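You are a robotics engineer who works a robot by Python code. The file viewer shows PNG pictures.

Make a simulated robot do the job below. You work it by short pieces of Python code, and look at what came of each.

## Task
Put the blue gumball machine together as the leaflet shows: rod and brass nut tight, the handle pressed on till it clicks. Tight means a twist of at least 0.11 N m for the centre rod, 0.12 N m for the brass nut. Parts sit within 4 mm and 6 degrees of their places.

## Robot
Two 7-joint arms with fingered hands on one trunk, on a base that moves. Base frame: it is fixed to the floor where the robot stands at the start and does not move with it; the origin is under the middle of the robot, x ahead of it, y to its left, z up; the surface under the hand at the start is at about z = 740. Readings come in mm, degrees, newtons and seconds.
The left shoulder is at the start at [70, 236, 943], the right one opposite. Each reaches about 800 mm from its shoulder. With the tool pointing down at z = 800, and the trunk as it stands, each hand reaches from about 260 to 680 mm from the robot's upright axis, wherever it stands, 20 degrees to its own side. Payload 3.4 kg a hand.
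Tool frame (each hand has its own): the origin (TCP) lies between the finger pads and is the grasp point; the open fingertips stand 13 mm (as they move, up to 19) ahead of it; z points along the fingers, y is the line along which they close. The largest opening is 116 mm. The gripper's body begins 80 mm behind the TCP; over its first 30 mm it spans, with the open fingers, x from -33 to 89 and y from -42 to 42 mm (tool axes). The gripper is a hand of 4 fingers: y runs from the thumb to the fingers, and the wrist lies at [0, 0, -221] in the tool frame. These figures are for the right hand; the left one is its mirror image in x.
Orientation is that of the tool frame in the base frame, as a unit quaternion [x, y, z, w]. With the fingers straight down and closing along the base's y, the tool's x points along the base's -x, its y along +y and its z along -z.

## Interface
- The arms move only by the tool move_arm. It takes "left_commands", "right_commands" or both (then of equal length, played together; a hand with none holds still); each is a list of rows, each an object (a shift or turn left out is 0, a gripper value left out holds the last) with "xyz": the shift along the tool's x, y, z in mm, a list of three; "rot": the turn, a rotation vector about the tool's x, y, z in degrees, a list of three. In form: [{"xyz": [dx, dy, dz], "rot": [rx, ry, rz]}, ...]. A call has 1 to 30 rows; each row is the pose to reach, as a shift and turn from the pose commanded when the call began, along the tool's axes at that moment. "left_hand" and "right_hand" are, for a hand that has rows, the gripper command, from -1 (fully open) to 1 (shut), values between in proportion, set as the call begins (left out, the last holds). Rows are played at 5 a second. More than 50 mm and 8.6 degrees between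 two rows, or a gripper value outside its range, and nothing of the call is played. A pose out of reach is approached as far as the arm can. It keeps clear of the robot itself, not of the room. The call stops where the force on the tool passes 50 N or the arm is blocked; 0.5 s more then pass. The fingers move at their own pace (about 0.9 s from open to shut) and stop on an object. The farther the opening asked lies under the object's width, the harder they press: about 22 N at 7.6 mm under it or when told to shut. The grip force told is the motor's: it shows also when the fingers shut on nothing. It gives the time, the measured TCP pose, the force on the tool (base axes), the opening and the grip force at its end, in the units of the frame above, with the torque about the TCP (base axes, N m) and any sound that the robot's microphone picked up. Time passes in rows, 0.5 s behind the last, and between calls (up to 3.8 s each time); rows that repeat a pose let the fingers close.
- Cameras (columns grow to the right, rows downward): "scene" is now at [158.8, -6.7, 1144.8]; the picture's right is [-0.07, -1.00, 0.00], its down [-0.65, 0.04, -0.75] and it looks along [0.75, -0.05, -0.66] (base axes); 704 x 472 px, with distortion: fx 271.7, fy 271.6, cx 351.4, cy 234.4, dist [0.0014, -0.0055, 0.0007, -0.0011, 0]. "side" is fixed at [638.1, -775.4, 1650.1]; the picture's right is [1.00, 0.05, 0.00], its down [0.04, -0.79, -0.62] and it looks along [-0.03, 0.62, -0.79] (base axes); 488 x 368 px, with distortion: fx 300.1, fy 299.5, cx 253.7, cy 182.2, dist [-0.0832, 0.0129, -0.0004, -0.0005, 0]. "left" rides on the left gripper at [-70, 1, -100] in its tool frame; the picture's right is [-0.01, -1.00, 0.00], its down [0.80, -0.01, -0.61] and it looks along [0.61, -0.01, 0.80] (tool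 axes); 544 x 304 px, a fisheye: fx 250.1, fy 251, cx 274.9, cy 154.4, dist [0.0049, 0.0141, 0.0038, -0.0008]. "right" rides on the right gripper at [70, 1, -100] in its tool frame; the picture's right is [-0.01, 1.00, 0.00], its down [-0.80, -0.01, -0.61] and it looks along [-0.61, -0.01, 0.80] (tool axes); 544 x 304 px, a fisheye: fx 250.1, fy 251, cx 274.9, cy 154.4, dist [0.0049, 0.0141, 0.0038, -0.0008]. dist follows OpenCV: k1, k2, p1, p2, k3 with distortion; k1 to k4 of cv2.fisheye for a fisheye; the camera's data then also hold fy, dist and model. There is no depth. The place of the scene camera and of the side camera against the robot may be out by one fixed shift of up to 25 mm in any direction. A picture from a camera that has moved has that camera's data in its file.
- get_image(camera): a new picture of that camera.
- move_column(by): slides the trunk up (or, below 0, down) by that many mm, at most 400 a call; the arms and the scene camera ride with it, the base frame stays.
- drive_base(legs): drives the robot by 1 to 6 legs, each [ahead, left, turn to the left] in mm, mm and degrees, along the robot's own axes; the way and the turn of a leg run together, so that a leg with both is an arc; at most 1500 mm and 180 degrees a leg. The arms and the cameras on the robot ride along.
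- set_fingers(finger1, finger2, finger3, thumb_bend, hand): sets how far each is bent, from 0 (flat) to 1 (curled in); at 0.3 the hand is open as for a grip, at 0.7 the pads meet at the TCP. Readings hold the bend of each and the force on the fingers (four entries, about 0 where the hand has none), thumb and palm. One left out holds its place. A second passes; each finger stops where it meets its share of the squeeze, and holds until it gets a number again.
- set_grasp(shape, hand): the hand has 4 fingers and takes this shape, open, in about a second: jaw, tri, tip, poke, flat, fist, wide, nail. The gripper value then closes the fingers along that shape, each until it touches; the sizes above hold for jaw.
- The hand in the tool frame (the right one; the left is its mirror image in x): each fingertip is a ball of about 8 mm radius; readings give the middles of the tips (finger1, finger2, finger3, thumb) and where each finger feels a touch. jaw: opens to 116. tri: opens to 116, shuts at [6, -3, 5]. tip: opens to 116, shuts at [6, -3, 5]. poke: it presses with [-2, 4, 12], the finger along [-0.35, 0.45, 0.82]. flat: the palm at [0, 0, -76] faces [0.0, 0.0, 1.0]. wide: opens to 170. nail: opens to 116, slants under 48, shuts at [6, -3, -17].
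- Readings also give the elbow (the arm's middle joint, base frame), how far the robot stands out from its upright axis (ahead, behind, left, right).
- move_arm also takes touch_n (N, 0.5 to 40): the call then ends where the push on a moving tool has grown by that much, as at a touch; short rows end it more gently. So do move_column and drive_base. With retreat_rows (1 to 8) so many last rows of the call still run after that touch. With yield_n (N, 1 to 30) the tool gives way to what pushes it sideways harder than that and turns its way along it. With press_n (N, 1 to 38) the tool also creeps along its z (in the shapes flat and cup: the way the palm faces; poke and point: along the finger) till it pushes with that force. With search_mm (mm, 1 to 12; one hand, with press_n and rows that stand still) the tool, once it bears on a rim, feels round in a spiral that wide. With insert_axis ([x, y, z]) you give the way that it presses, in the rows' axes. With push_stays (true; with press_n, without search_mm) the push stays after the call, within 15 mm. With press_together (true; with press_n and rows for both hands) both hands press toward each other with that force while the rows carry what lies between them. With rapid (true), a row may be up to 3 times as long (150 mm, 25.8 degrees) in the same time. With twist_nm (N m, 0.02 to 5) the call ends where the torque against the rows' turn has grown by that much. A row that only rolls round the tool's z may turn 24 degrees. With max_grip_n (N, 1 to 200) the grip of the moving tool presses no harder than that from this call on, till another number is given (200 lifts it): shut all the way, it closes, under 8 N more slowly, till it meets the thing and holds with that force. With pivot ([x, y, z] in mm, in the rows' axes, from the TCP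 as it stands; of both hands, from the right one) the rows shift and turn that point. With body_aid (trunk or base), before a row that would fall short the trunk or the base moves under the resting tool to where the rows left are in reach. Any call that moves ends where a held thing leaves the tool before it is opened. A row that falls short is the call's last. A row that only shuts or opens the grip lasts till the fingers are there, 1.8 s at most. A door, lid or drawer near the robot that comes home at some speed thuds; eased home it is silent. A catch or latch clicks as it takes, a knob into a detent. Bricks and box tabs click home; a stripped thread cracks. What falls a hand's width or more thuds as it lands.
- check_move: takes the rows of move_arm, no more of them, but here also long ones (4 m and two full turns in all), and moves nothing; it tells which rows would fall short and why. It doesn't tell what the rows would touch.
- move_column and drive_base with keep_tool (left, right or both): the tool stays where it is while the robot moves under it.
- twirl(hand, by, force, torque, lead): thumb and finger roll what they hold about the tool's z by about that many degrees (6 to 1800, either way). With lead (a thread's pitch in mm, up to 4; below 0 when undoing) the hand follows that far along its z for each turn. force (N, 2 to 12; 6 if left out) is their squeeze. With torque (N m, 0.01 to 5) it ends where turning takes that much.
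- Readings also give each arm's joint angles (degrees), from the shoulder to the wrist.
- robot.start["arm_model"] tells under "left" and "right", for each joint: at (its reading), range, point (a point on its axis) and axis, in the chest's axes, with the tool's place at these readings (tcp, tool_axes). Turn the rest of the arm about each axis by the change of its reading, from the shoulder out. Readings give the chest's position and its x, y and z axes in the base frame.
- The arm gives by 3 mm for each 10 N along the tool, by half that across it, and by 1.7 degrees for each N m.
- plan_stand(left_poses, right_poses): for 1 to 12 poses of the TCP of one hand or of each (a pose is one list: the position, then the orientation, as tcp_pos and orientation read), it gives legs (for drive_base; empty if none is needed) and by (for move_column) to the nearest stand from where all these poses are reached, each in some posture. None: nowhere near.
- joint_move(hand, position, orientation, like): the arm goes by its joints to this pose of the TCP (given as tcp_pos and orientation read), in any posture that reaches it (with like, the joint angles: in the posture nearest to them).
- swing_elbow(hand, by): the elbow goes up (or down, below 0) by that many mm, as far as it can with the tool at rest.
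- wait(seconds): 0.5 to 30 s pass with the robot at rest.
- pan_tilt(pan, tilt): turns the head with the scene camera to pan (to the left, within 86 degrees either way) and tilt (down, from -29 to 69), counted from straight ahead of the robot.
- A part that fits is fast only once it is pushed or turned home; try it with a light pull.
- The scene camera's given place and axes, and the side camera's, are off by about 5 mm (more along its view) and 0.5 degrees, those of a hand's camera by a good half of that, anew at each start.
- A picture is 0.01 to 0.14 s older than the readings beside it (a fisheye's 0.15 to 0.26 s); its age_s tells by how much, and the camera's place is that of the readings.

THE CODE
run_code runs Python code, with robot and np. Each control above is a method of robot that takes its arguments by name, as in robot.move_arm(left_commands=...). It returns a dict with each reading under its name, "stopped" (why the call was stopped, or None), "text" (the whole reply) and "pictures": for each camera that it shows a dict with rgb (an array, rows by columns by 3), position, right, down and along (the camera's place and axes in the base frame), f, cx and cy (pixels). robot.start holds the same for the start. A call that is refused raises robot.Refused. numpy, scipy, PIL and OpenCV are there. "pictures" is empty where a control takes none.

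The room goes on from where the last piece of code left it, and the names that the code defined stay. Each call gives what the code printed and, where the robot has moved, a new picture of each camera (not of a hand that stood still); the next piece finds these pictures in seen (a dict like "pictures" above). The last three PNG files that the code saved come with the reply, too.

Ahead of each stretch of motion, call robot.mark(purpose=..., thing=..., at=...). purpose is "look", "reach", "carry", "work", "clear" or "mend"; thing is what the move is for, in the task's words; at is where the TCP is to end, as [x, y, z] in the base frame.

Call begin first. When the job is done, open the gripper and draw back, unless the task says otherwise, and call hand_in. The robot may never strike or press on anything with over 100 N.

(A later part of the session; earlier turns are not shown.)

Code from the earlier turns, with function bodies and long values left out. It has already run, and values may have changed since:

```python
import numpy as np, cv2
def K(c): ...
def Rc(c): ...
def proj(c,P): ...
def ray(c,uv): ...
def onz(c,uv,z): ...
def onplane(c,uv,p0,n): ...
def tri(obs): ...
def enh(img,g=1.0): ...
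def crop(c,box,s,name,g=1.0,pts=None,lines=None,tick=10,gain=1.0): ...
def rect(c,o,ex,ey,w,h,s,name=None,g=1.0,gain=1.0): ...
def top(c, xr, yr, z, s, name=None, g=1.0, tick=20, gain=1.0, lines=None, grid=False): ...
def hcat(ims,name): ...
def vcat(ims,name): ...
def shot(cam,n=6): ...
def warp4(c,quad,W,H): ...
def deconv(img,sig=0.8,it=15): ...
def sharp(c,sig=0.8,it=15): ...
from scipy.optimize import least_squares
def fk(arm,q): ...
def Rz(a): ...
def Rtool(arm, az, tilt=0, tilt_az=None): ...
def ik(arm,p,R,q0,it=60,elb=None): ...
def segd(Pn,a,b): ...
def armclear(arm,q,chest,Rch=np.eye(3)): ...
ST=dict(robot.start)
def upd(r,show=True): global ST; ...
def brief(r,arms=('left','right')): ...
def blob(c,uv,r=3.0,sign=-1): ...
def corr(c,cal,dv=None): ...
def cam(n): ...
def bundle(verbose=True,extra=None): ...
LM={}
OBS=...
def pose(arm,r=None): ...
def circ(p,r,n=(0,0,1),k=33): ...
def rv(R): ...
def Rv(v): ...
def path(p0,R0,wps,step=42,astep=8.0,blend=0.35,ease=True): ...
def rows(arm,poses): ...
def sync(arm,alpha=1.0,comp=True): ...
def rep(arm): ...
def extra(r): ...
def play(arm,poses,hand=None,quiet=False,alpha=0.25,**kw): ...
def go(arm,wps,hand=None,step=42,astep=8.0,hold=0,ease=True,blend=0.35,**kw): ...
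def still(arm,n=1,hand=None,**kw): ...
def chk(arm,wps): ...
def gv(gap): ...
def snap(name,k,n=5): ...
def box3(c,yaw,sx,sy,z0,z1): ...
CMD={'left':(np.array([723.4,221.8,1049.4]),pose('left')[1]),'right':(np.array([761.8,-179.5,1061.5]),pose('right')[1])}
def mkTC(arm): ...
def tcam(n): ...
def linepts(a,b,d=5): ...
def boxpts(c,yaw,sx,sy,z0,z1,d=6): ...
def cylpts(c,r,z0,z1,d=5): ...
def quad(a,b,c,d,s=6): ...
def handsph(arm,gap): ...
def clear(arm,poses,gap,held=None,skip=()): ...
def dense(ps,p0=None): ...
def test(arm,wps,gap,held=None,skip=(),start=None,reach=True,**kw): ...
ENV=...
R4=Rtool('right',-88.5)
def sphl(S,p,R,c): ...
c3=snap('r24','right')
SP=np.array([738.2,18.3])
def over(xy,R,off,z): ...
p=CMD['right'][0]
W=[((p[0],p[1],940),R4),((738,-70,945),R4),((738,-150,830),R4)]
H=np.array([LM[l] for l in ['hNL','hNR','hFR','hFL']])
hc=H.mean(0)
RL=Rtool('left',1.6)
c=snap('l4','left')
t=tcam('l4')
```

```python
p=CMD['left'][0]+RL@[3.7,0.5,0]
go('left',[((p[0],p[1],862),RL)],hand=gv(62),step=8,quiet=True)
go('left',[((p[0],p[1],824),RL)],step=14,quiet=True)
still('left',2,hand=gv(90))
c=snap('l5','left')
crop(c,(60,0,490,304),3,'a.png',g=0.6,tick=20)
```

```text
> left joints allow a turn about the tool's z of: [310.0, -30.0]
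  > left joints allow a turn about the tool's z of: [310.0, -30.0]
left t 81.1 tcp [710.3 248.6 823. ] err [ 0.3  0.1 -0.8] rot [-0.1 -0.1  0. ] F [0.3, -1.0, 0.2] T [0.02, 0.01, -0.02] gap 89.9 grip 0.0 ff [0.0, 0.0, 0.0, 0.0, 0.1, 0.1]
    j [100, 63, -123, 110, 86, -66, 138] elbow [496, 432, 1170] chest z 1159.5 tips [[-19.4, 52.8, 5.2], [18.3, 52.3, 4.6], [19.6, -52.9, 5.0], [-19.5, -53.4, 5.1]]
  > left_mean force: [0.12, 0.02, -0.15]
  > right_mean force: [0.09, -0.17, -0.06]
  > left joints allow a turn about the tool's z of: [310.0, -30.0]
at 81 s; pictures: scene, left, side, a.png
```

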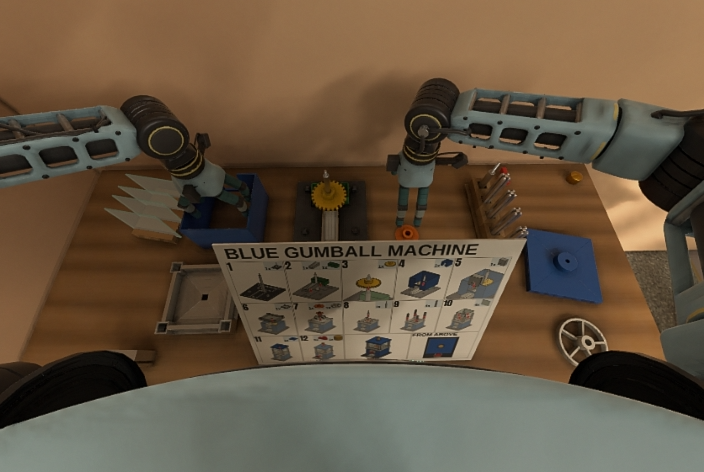

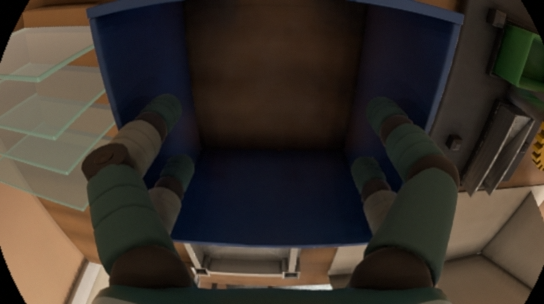

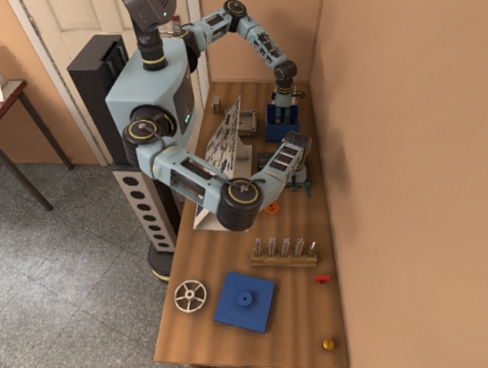

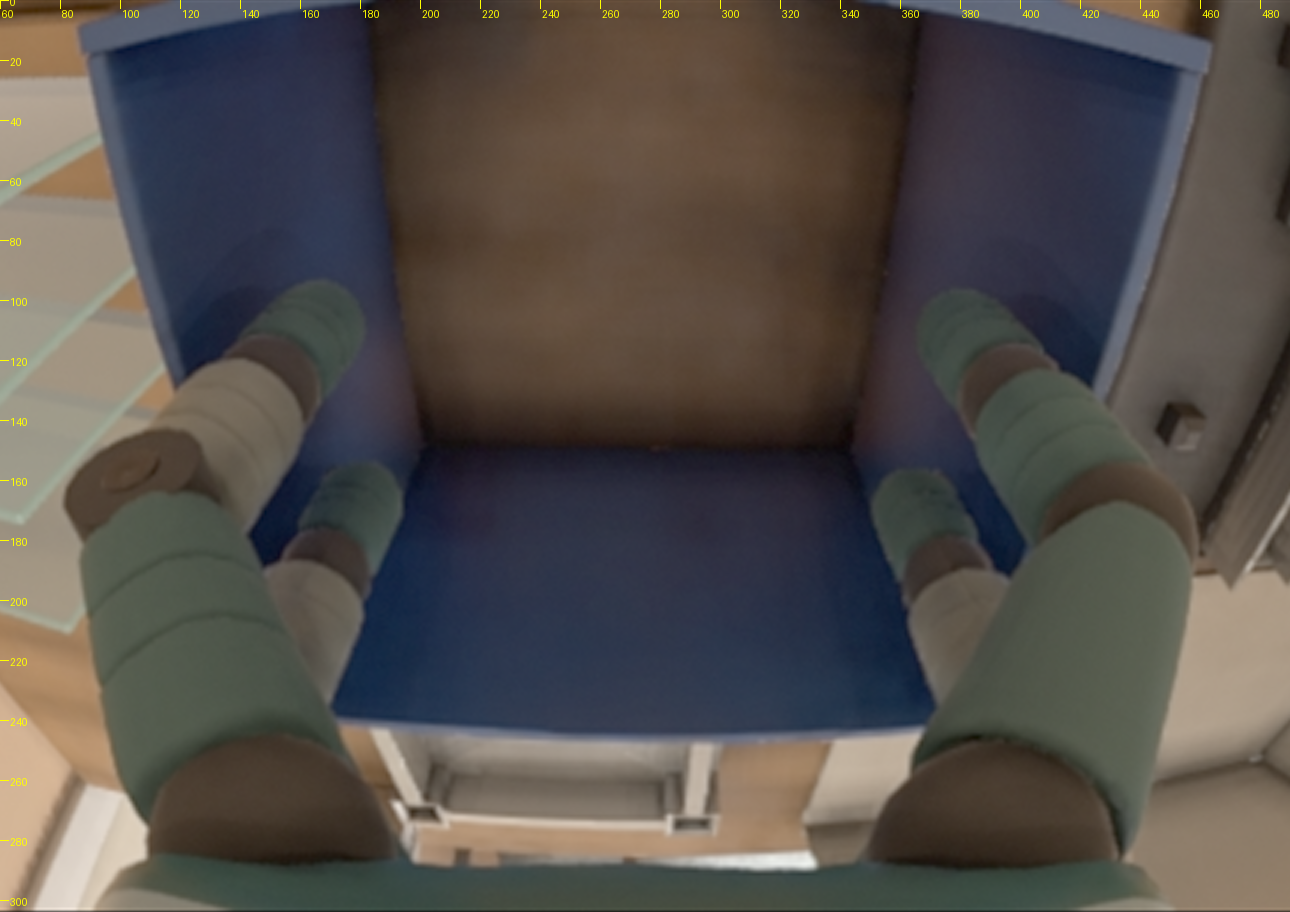

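```python
still('left',2,hand=gv(104))
```

```text
left t 82.3 tcp [710.3 248.9 823.2] err [ 0.2  0.4 -0.4] rot [-0.1 -0.1  0. ] F [-0.3, -0.1, 0.9] T [-0.01, -0.04, -0.01] gap 103.4 grip 0.1 ff [2.3, 2.0, 1.8, 0.1, 3.5, 0.0]
    j [100, 63, -123, 110, 86, -66, 138] elbow [496, 432, 1170] chest z 1159.5 tips [[-18.0, 57.9, 5.3], [19.6, 57.8, 4.9], [18.8, -57.9, 5.2], [-19.3, -59.0, 5.1]]
  > left_mean force: [-0.04, 0.46, 0.42]
  > left_touch: [[-18.7, 65.9, 4.9], [19.4, 66.2, 3.6], [19.0, -66.1, 5.4], [-18.0, -66.5, 5.3]]
  > right_mean force: [0.15, -0.06, -0.15]
  > left joints allow a turn about the tool's z of: [310.0, -30.0]
at 82 s; pictures: scene, left, side
```

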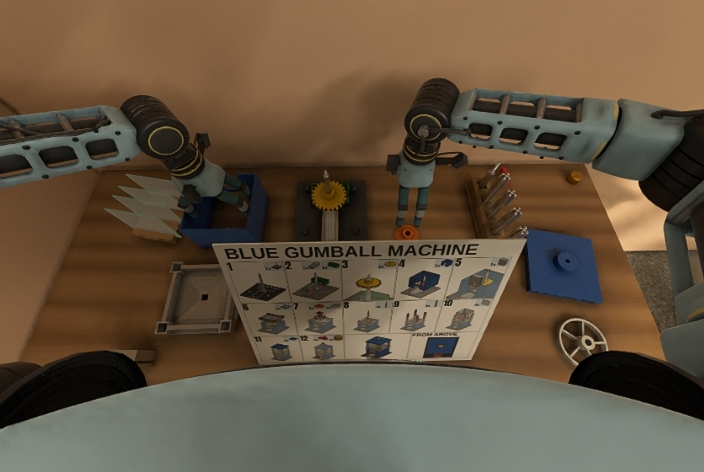

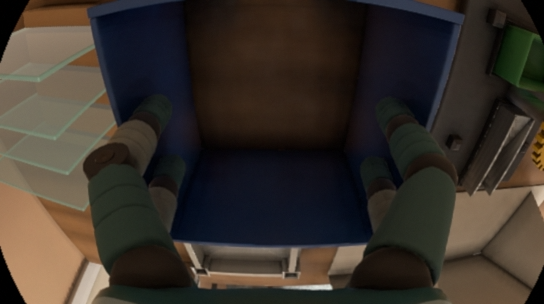

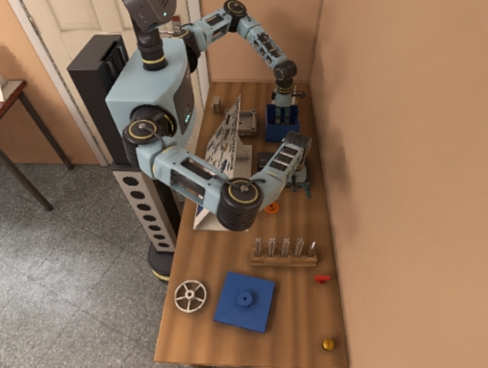

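```python
still('left',2,hand=gv(113))
c1=snap('l6','left')
robot.mark(purpose='carry',thing='blue housing',at=[741,18,838])
p=CMD['left'][0]
go('left',[(p+[0,0,18],RL)],step=8,hold=2)
c2=snap('l7','left')
vcat([crop(x,(60,0,490,270),2.6,None,g=0.6,tick=20) for x in (c1,c2)],'a.png')
```

```text
left t 83.5 tcp [710.4 249.8 825.9] err [0.3 1.2 2.4] rot [ 0.2 -0.2  0. ] F [-1.2, 2.7, 3.3] T [0.11, -0.07, 0.04] gap 114.2 grip 7.3 ff [7.2, 6.5, 5.6, 0.1, 10.5, 0.0]
    j [101, 63, -123, 111, 86, -67, 138] elbow [496, 432, 1170] chest z 1159.2 tips [[-18.6, 57.9, 7.6], [18.5, 57.7, 7.1], [19.1, -58.7, 7.5], [-18.8, -58.7, 6.7]]
  > left_mean force: [-0.12, 1.92, 3.33]
  > left_touch: [[-19.3, 65.7, 6.6], [18.3, 66.5, 7.4], [19.8, -66.3, 6.6], [-18.0, -66.8, 7.4]]
  > right_mean force: [-0.08, -0.23, 0.08]
  > left joints allow a turn about the tool's z of: [310.0, -30.0]
left t 84.3 tcp [712.  248.9 827.6] err [  1.9   0.3 -13.9] rot [-0.1 -0.2  0. ] F [-0.5, 1.0, 5.5] T [-0.01, -0.02, 0.0] gap 111.4 grip 0.0 ff [5.3, 4.3, 4.0, 0.0, 6.9, 0.2]
    j [100, 63, -122, 111, 86, -67, 138] elbow [496, 432, 1170] chest z 1159.4 tips [[-18.7, 56.4, 7.9], [18.5, 57.7, 7.1], [19.3, -58.8, 5.7], [-17.9, -59.6, 6.1]]
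STOPPED: stopped in row 2 (left hand): the held thing left the tool; the commanded pose is now the measured one
  > left_touch: [[-18.8, 65.7, 6.5], [18.0, 65.2, 5.5], [18.7, -66.8, 5.8], [-18.2, -66.9, 5.6]]
  > left joints allow a turn about the tool's z of: [310.0, -30.0]
at 84 s; pictures: scene, left, side, a.png
```

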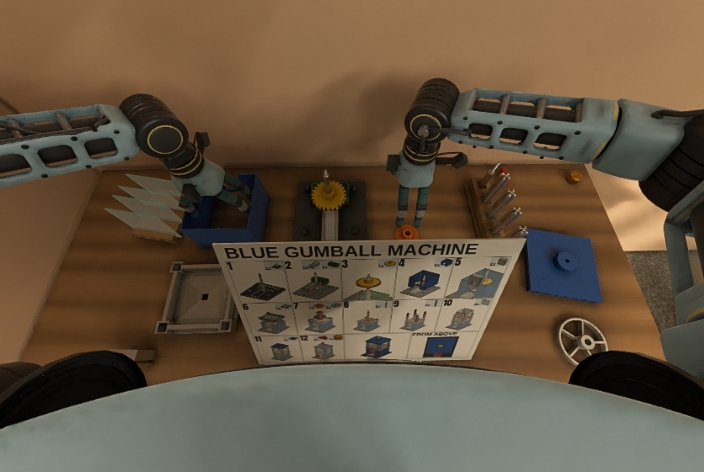

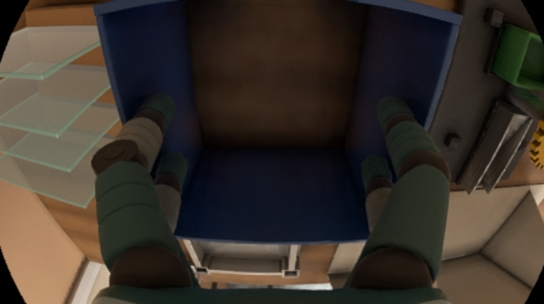

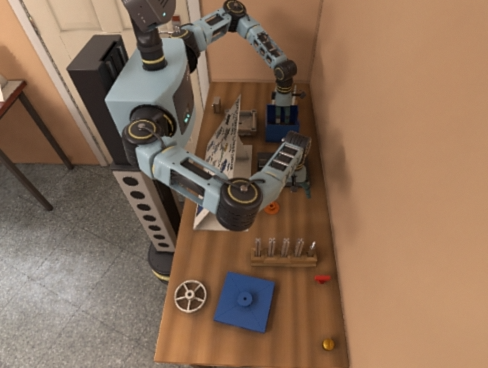

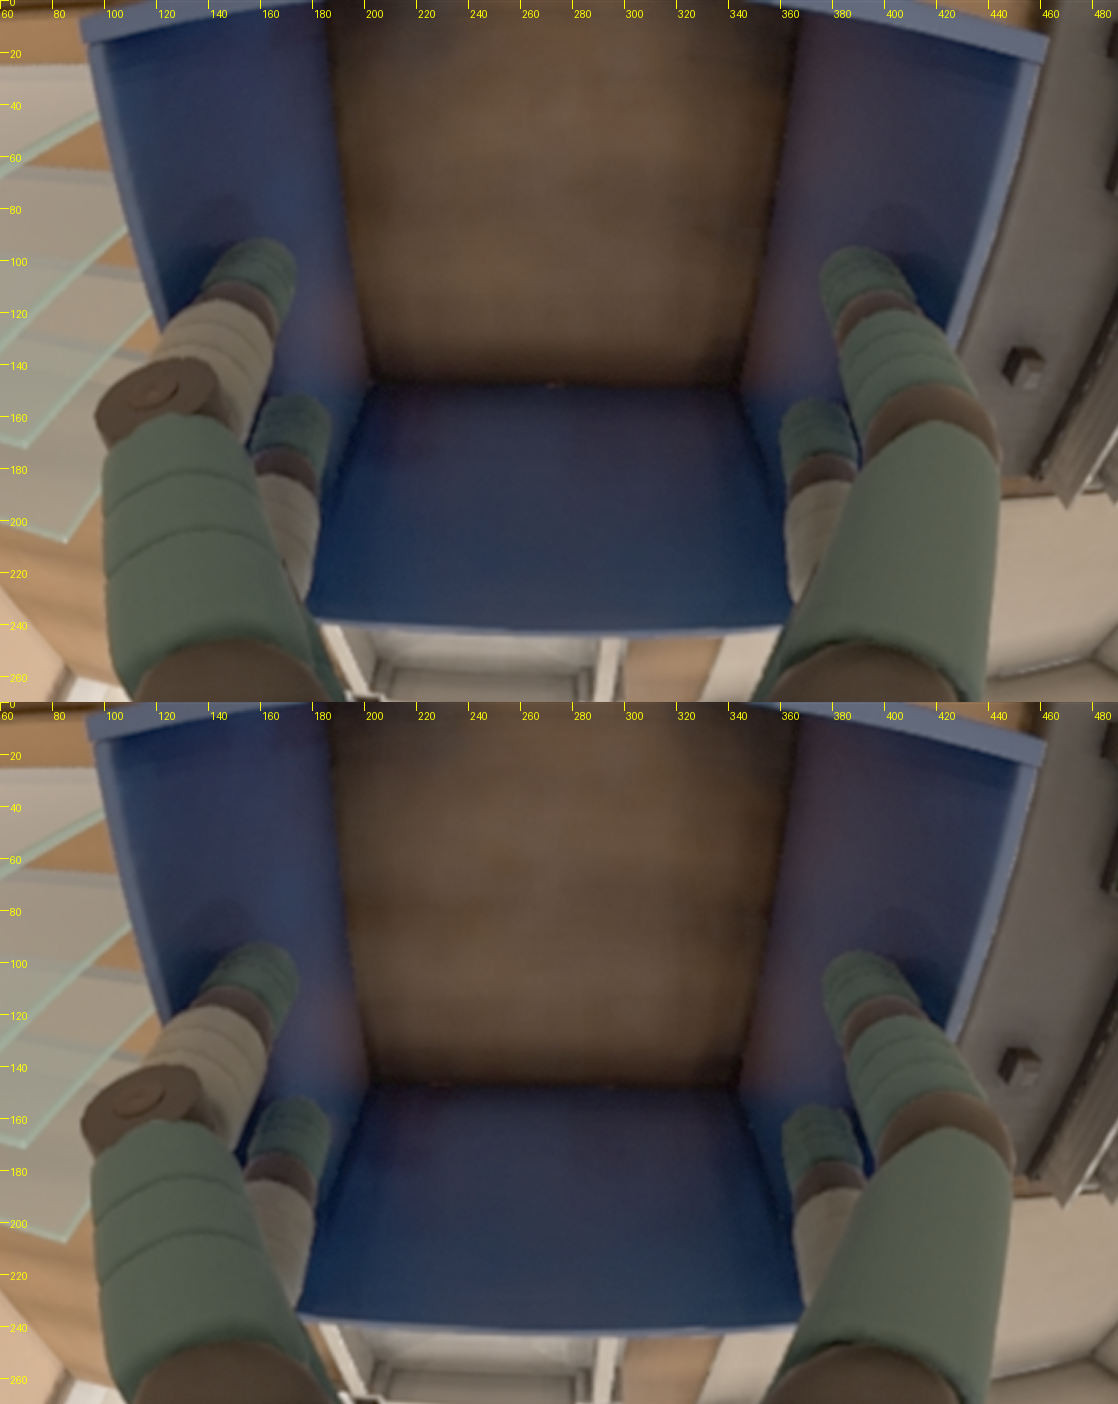

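```python
p=CMD['left'][0]=pose('left')[0]
go('left',[((710.3,248.7,845),RL)],step=8,hold=3)
c3=snap('l8','left')
vcat([crop(x,(60,0,490,270),2.6,None,g=0.6,tick=20) for x in (c3,)],'a.png')
```

```text
Traceback (most recent call last):
  File "code54", line 2, in <module>
    p=CMD['left'][0]=pose('left')[0]
      ~~~~~~~~~~~^^^
TypeError: 'tuple' object does not support item assignment
at 84 s; pictures: none, as the robot has not moved
```

```python
sync('left',1.0,False)
go('left',[((710.3,248.7,845),RL)],step=8,hold=3)
c3=snap('l8','left')
vcat([crop(x,(60,0,490,270),2.6,None,g=0.6,tick=20) for x in (c3,)],'a.png')
```

```text
left t 86.3 tcp [708.3 248.5 840.4] err [-2.  -0.2 -4.6] rot [-0.1 -0.1  0. ] F [0.6, -0.5, -4.7] T [-0.01, -0.01, -0.02] gap 110.6 grip 0.0 ff [18.9, 15.8, 14.5, 0.0, 20.4, 0.0]
    j [102, 64, -121, 112, 87, -69, 138] elbow [490, 433, 1173] chest z 1158.6 tips [[-18.7, 56.4, 7.9], [18.5, 57.7, 7.1], [19.3, -58.8, 5.7], [-19.6, -60.2, 6.4]]
  > left_mean force: [-0.1, -0.02, -4.74]
  > left_touch: [[-20.5, 65.0, 6.1], [17.9, 65.2, 6.0], [19.7, -67.2, 6.5], [-17.9, -66.8, 6.0]]
  > right_mean force: [-0.04, 0.06, -0.09]
  > left joints allow a turn about the tool's z of: [310.0, -30.0]
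at 86 s; pictures: scene, left, side, a.png
```

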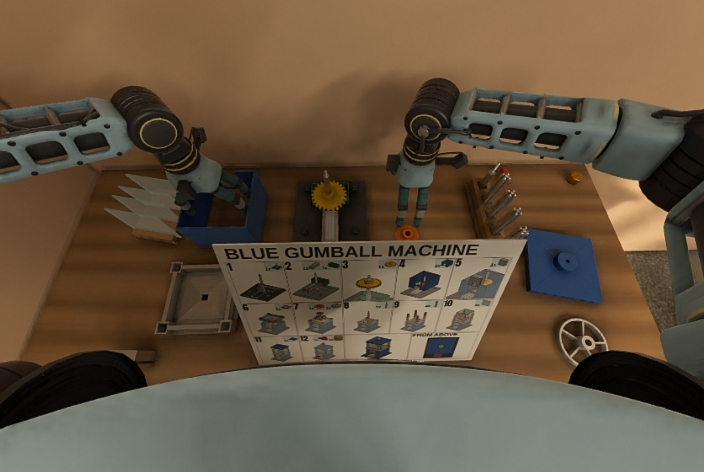

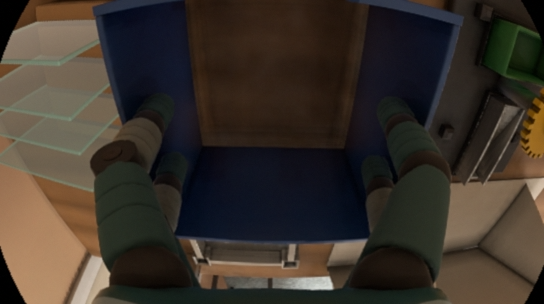

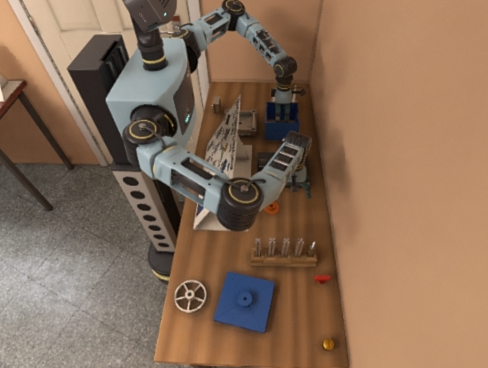

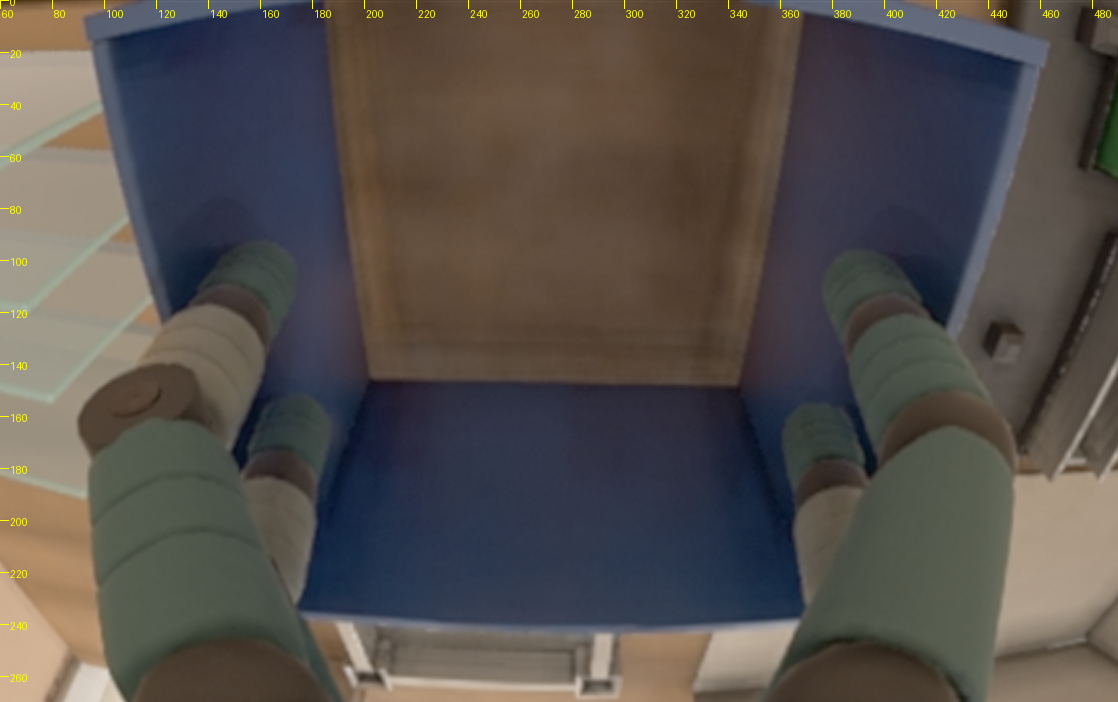

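```python
B=bundle(1);print({l:LM[l] for l in ['pFR','pNR','hFL','hNR','tip']})
def pnp(c,X,uv,x0,fixed=None,w=None):
    X=np.array(X,float);uv=np.array(uv,float)
    def f(x): 
        e=(proj(c,X@Rv(x[3:6]).T+x[:3])-uv).ravel()
        return e if fixed is None else np.r_[e,(x-x0)/np.array(fixed)]
    s=least_squares(f,np.array(x0,float));return s.x,s.fun[:2*len(X)].reshape(-1,2)
t=tcam('l8')
X=[(-66,66,0),(-66,-66,0),(66,66,100),(66,-66,100),(-69,69,0),(-69,-69,0)]
x,e=pnp(t,X,[(101.5,15),(452.5,24),(201.7,145.8),(344,148),(92.3,6),(463.3,16.5)],[-5,0,-14,0,0,0]);print(x,e)
HX=x
L=[np.array(l)@Rv(x[3:]).T+x[:3] for l in box3((0,0),0,132,132,0,100)]
crop(t,(60,0,490,270),3,'a.png',g=0.6,tick=20,lines=L)
del ENV['housing']
ENV['right']=np.concatenate([cylpts((737,-150),56,830,1110)])
held=boxpts((-5,0),0,138,138,-14,87)
W=[((710,240,960),RL),((715,215,1018),Rtool('left',-35)),((725,160,1018),Rtool('left',-105)),((738,90,1018),Rtool('left',-178.5)),((743,18.4,1018),Rtool('left',-178.5))]
test('left',W,113,held)
```

```text
scene [-1.54, 0.05, -3.09, -0.15, 0.03, 0.13] +- [3.12, 2.18, 2.43, 0.15, 0.13, 0.11]
side [-2.57, 1.91, 0.68, -0.03, -0.22, 0.24] +- [3.21, 3.18, 2.71, 0.14, 0.17, 0.14]
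left [1.36, -3.07, 0.06, 0.0, -0.02, 0.24] +- [1.09, 1.27, 1.15, 0.17, 0.15, 0.14]
right [0.54, -0.38, -1.74, 0.23, -0.37, -0.27] +- [0.34, 1.02, 1.25, 0.14, 0.11, 0.12]
shift [5.73, 3.2, 12.74, -0.0, 0.0, -0.0] +- [2.23, 3.27, 2.62, 0.01, 0.01, 0.01]
r1 [0.35, 0.34, -0.56, -0.05, -0.03, 0.06] {'hNR': [0.0, -0.9], 'hFR': [-1.6, -0.2]}
r0 [-0.16, 0.68, -0.11, -0.02, 0.09, 0.01] {'TL': [-1.2, -0.0]}
r6 [-0.55, -0.58, 0.03, -0.01, 0.03, -0.12] {'bNR': [-0.3, 1.6]}
{'pFR': array([799.8 , -37.74, 761.02]), 'pNR': array([681.08, -42.41, 763.01]), 'hFL': array([781.12, 320.29, 838.3 ]), 'hNR': array([646.64, 177.75, 839.31]), 'tip': array([738.31,  18.46, 909.67])}
[ -4.63  -1.46 -12.35  -0.45  -0.07   0.63] [[-1.02 -1.46]
 [ 1.83 -0.96]
 [ 0.84  0.01]
 [-0.82  0.07]
 [ 0.82  1.42]
 [-1.66  0.95]]
clearance 59 rows {'spindle': (20, 53, 'held'), 'right': (34, 58, [-19.0, 68.0, -42.0])}
shoulder-wrist 360 438
left hand would fall short: row 27, 28, 29 (row 27: joint 3, 7 at its end (1 is at the shoulder); short by 11.0 mm and 139.0 degrees; another posture of the arm reaches the last pose; with body_aid the robot looks for a place from which the rows are in reach)
left
at 86 s; pictures: scene, side, a.png
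```

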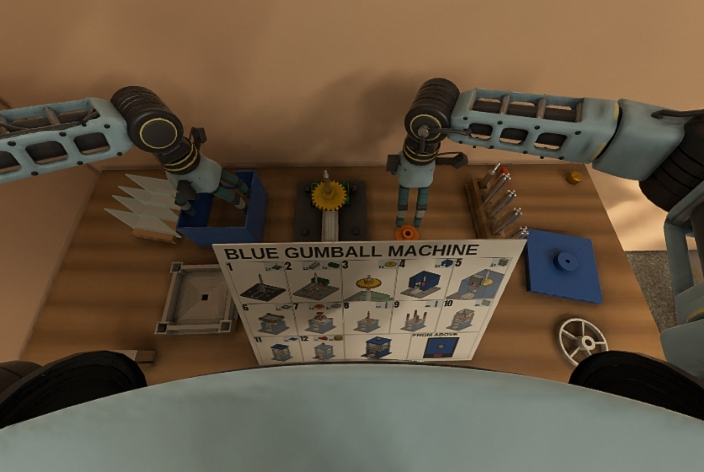

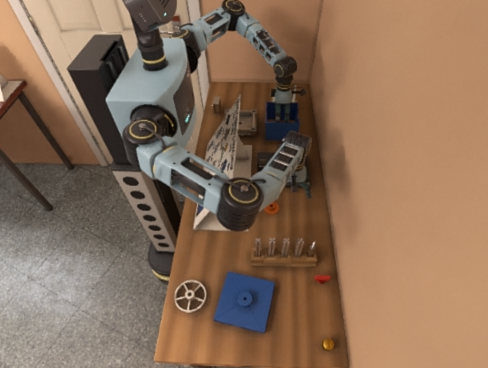

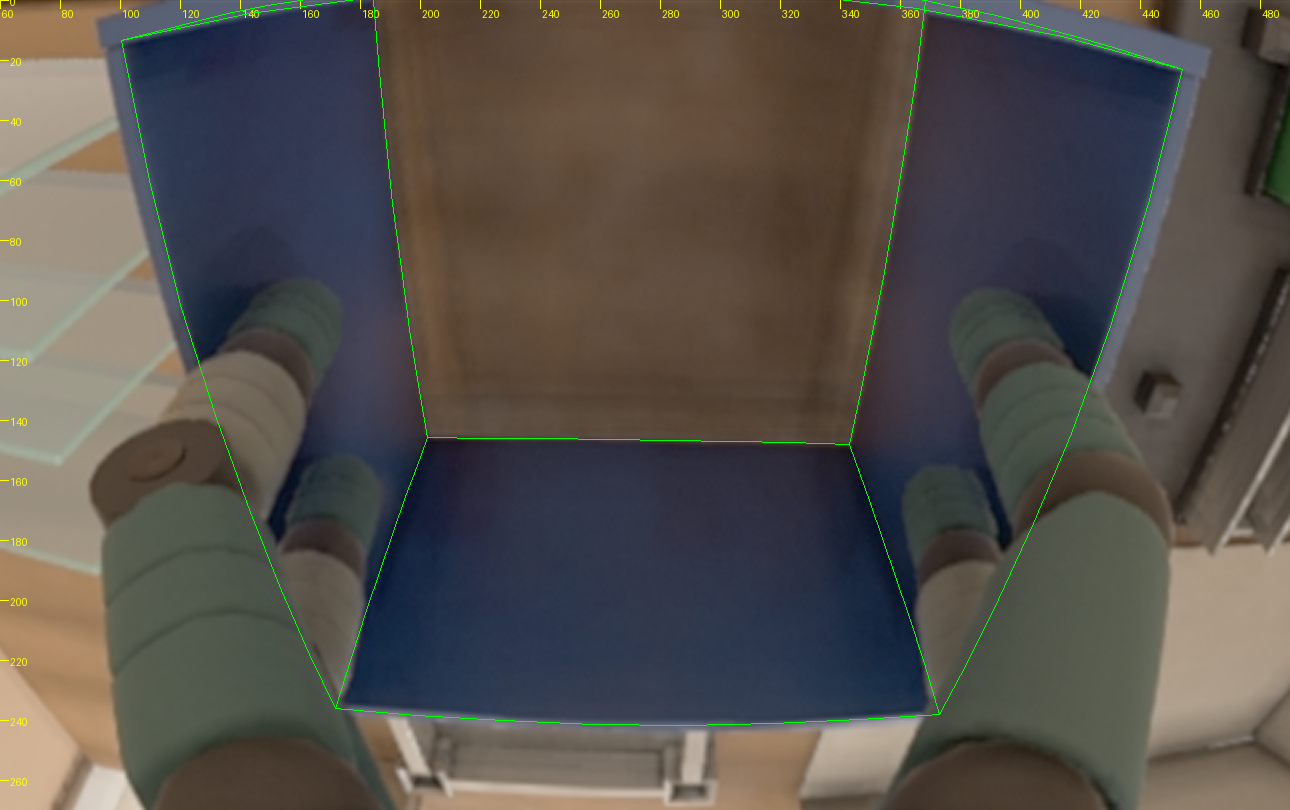

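```python
RL2=Rtool('left',-177.7)
ph=over(SP,RL2,(-4.75,-0.7),1018);print(ph)
W=[((710,240,960),RL),((715,215,1018),Rtool('left',-35)),((725,160,1018),Rtool('left',-105)),((738,90,1018),RL2),(ph,RL2),(ph-[0,0,25],RL2)]
ps=path(*CMD['left'],W);print(len(ps))
play('left',ps[:16])
if not ST['stopped']: play('left',ps[16:]+[ps[-1]]*2)
c=snap('l9','left');t=tcam('l9')
crop(c,(60,0,490,270),3.5,'a.png',g=0.6,tick=20,pts=[LM['pFR'],LM['tip']])
```

```text
[ 742.97   17.79 1018.  ]
29
left t 90.1 tcp [ 724.   164.1 1011.8] err [-0.3  0.1 -6.2] rot [ 0.2  0.3 -0. ] F [-1.4, 0.7, -4.9] T [-0.04, -0.01, 0.01] gap 107.8 grip 0.1 ff [27.9, 19.8, 20.0, 0.0, 27.7, 0.0]
    j [113, 53, -103, 110, 105, -91, 46] elbow [526, 398, 1226] chest z 1157.2 tips [[-19.7, 53.5, 5.6], [18.3, 55.6, 5.1], [18.9, -61.7, 6.9], [-19.9, -62.5, 4.9]]
  > left_touch: [[-19.1, 62.0, -12.4], [18.3, 63.0, 0.2], [20.8, -69.3, 10.9], [-17.8, -70.2, 4.5]]
  > left joints allow a turn about the tool's z of: [220.0, -130.0]
left t 93.8 tcp [743.9  15.9 988. ] err [ 0.9 -1.9 -5. ] rot [-0.   0.2 -0. ] F [0.1, 0.6, -5.6] T [-0.05, -0.01, 0.0] gap 114.0 grip 0.1 ff [22.3, 24.8, 19.2, 0.0, 28.2, 0.0]
    j [105, 25, -98, 95, 103, -87, -19] elbow [603, 287, 1223] chest z 1158.2 tips [[-19.1, 56.0, 9.6], [19.3, 55.7, 8.7], [18.8, -61.5, 5.0], [-18.9, -62.2, 5.6]]
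  > left_mean force: [0.09, 0.04, -5.29]
  > left_touch: [[-19.2, 62.4, 8.5], [17.0, 64.5, 8.6], [20.4, -67.8, 3.6], [-17.6, -69.0, 6.3]]
  > right_mean force: [-0.3, -0.12, 0.17]
  > left joints allow a turn about the tool's z of: [150.0, -210.0]
at 94 s; pictures: scene, left, side, a.png
```

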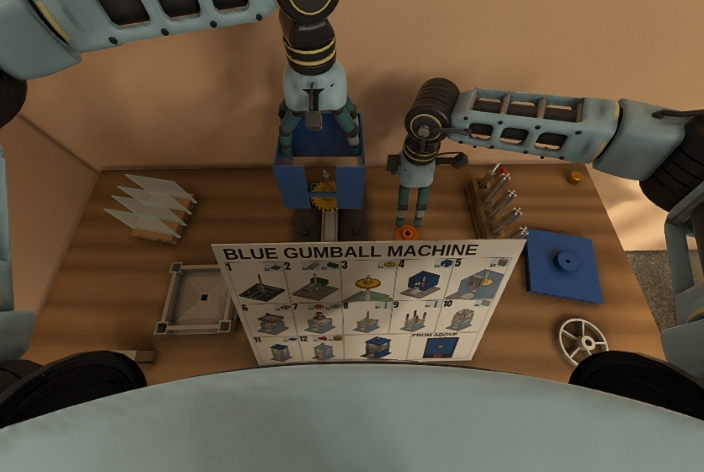

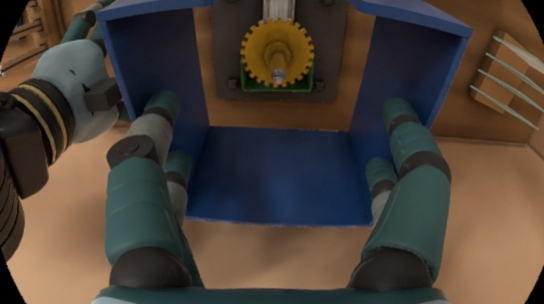

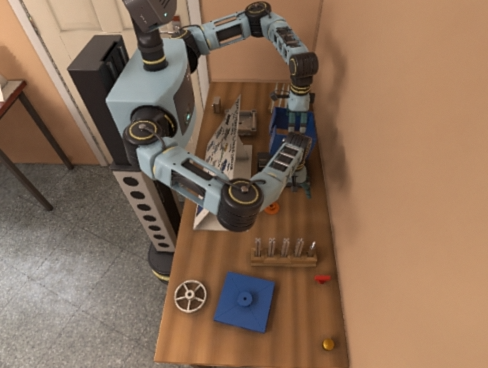

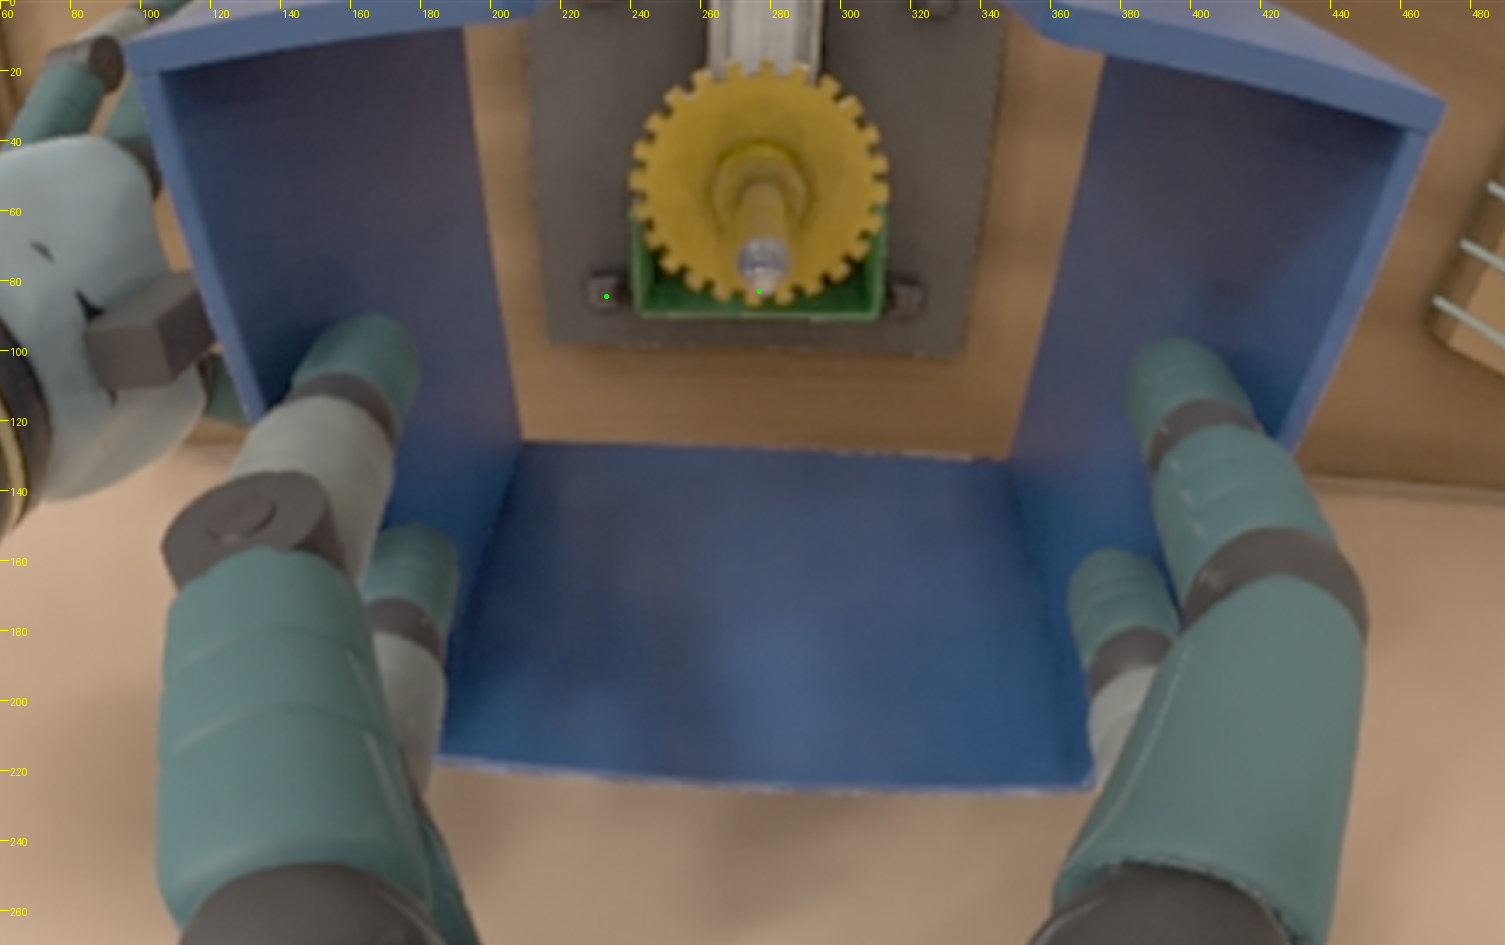

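```python
def hfit(t,pts,x0):
    X=[(-66,66,0),(-66,-66,0),(66,66,100),(66,-66,100),(-69,69,0),(-69,-69,0),(66,-66,0),(66,66,0)]
    k=[i for i,p in enumerate(pts) if p is not None]
    x,e=pnp(t,[X[i] for i in k],[pts[i] for i in k],x0);print(x,np.abs(e).max().round(1));return x
x=hfit(t,[(105.5,21),(462,37),(209,125.5),(348,131.3),(95.5,13.5),(473,29),(371.5,222.5)],HX);HX=x
print('tips depth below top',[(Rv(x[3:]).T@(np.array(p)-x[:3])).round(1) for p in [(-19,63,8.5),(19,64,8.6),(19,-68,4),(-19,-69,6)]])
L=[np.array(l)@Rv(x[3:]).T+x[:3] for l in box3((0,0),0,132,132,0,100)]
p,R=pose('left');Lw=[l@R.T+p for l in L]
cs=snap('s5','scene')
hcat([crop(t,(60,0,490,270),2.4,None,g=0.6,tick=20,lines=L),crop(cs,(260,100,385,235),5,None,g=0.6,lines=Lw)],'a.png')
```

```text
[-2.1  -3.82 -6.08  0.95 -8.02  0.75] 1.8
tips depth below top [array([-13.9,  67.3,  15.6]), array([23.7, 67.7, 10.4]), array([ 21.5, -64.3,   8.2]), array([-15.8, -64.7,  15.5])]
at 94 s; pictures: a.png
```

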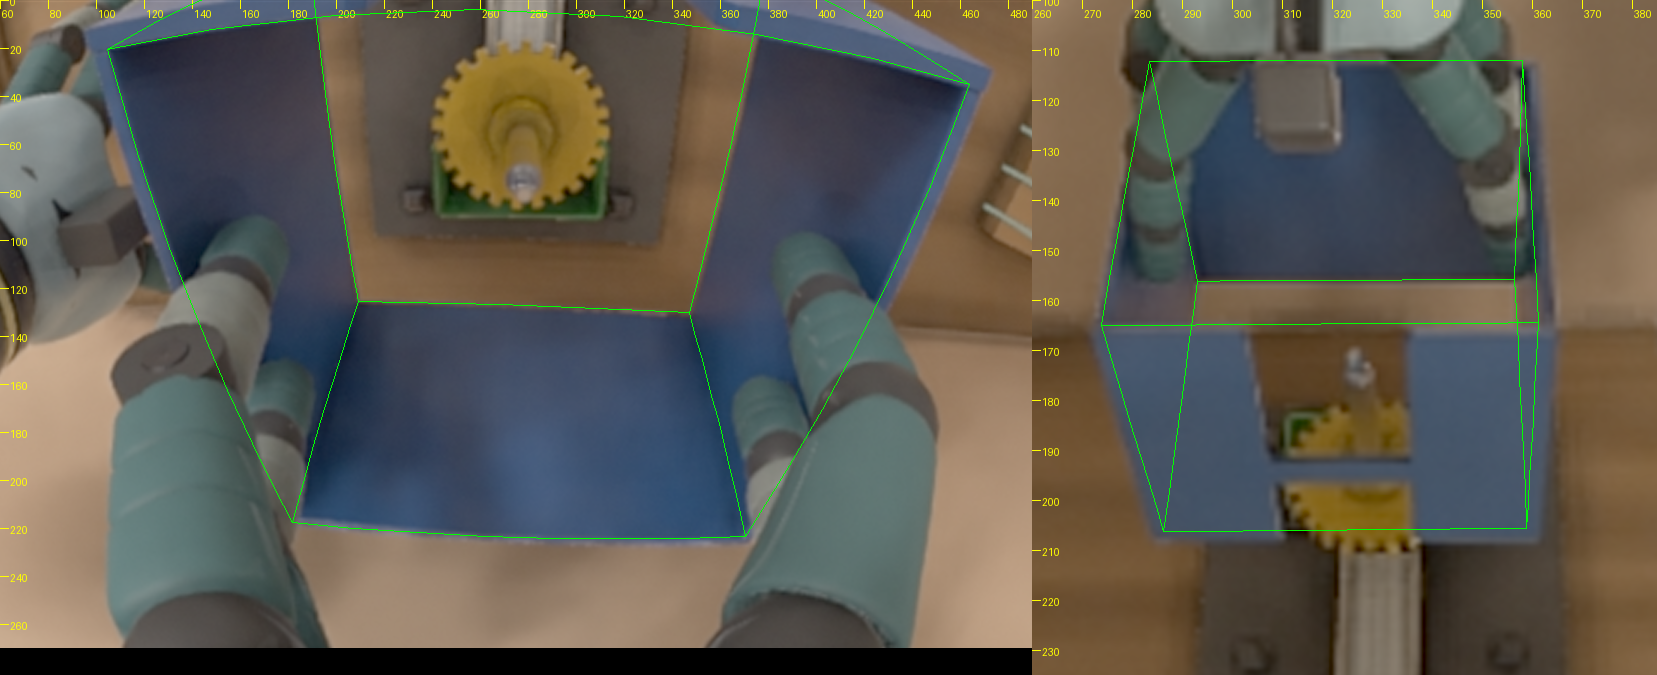

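```python
pr,Rr=pose('left');CMD['left']=(CMD['left'][0]+np.array([0.4,-1.0,-5.2]),CMD['left'][1])
Rdes=Rtool('left',-178.3)
def place(Rdes,x,target):
    R=Rdes@Rv(x[3:6]).T;return np.array(target,float)-R@x[:3],R
w1=place(Rdes,HX,[*SP,950]);w2=place(Rdes,HX,[*SP,893])
go('left',[w1,w2],step=26,astep=4,hold=2)
c=snap('l10','left');t=tcam('l10');cr=snap('r29','right')
L=[np.array(l)@Rv(HX[3:]).T+HX[:3] for l in box3((0,0),0,132,132,0,100)]
crop(t,(60,0,490,270),3.2,'a.png',g=0.6,tick=20,lines=L)
crop(cr,(150,130,400,280),5,'b.png',g=0.6,tick=10,lines=box3(SP,1.7,138,138,793,893))
```

```text
left t 96.0 tcp [739.2  14.6 890.9] err [-2.1  0.1  3.6] rot [-0.3 -0.5  0.1] F [2.2, 0.2, 0.2] T [-0.22, -0.38, 0.18] gap 111.3 grip 0.0 ff [20.3, 24.7, 22.1, 0.0, 22.7, 0.0]
    j [98, 27, -107, 105, 85, -72, -9] elbow [606, 297, 1184] chest z 1158.0 tips [[-19.2, 54.6, 5.8], [18.3, 55.6, 9.6], [19.6, -60.9, 7.4], [-19.6, -63.0, 5.4]]
  > left_mean force: [0.57, 0.11, -1.45]
  > left_touch: [[-19.7, 62.5, 4.8], [17.1, 63.2, 10.6], [20.1, -68.7, 6.3], [-16.5, -70.2, 4.3]]
  > right_mean force: [0.15, -0.01, -0.2]
  > left joints allow a turn about the tool's z of: [160.0, -180.0]
at 96 s; pictures: scene, left, side, a.png, b.png
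```

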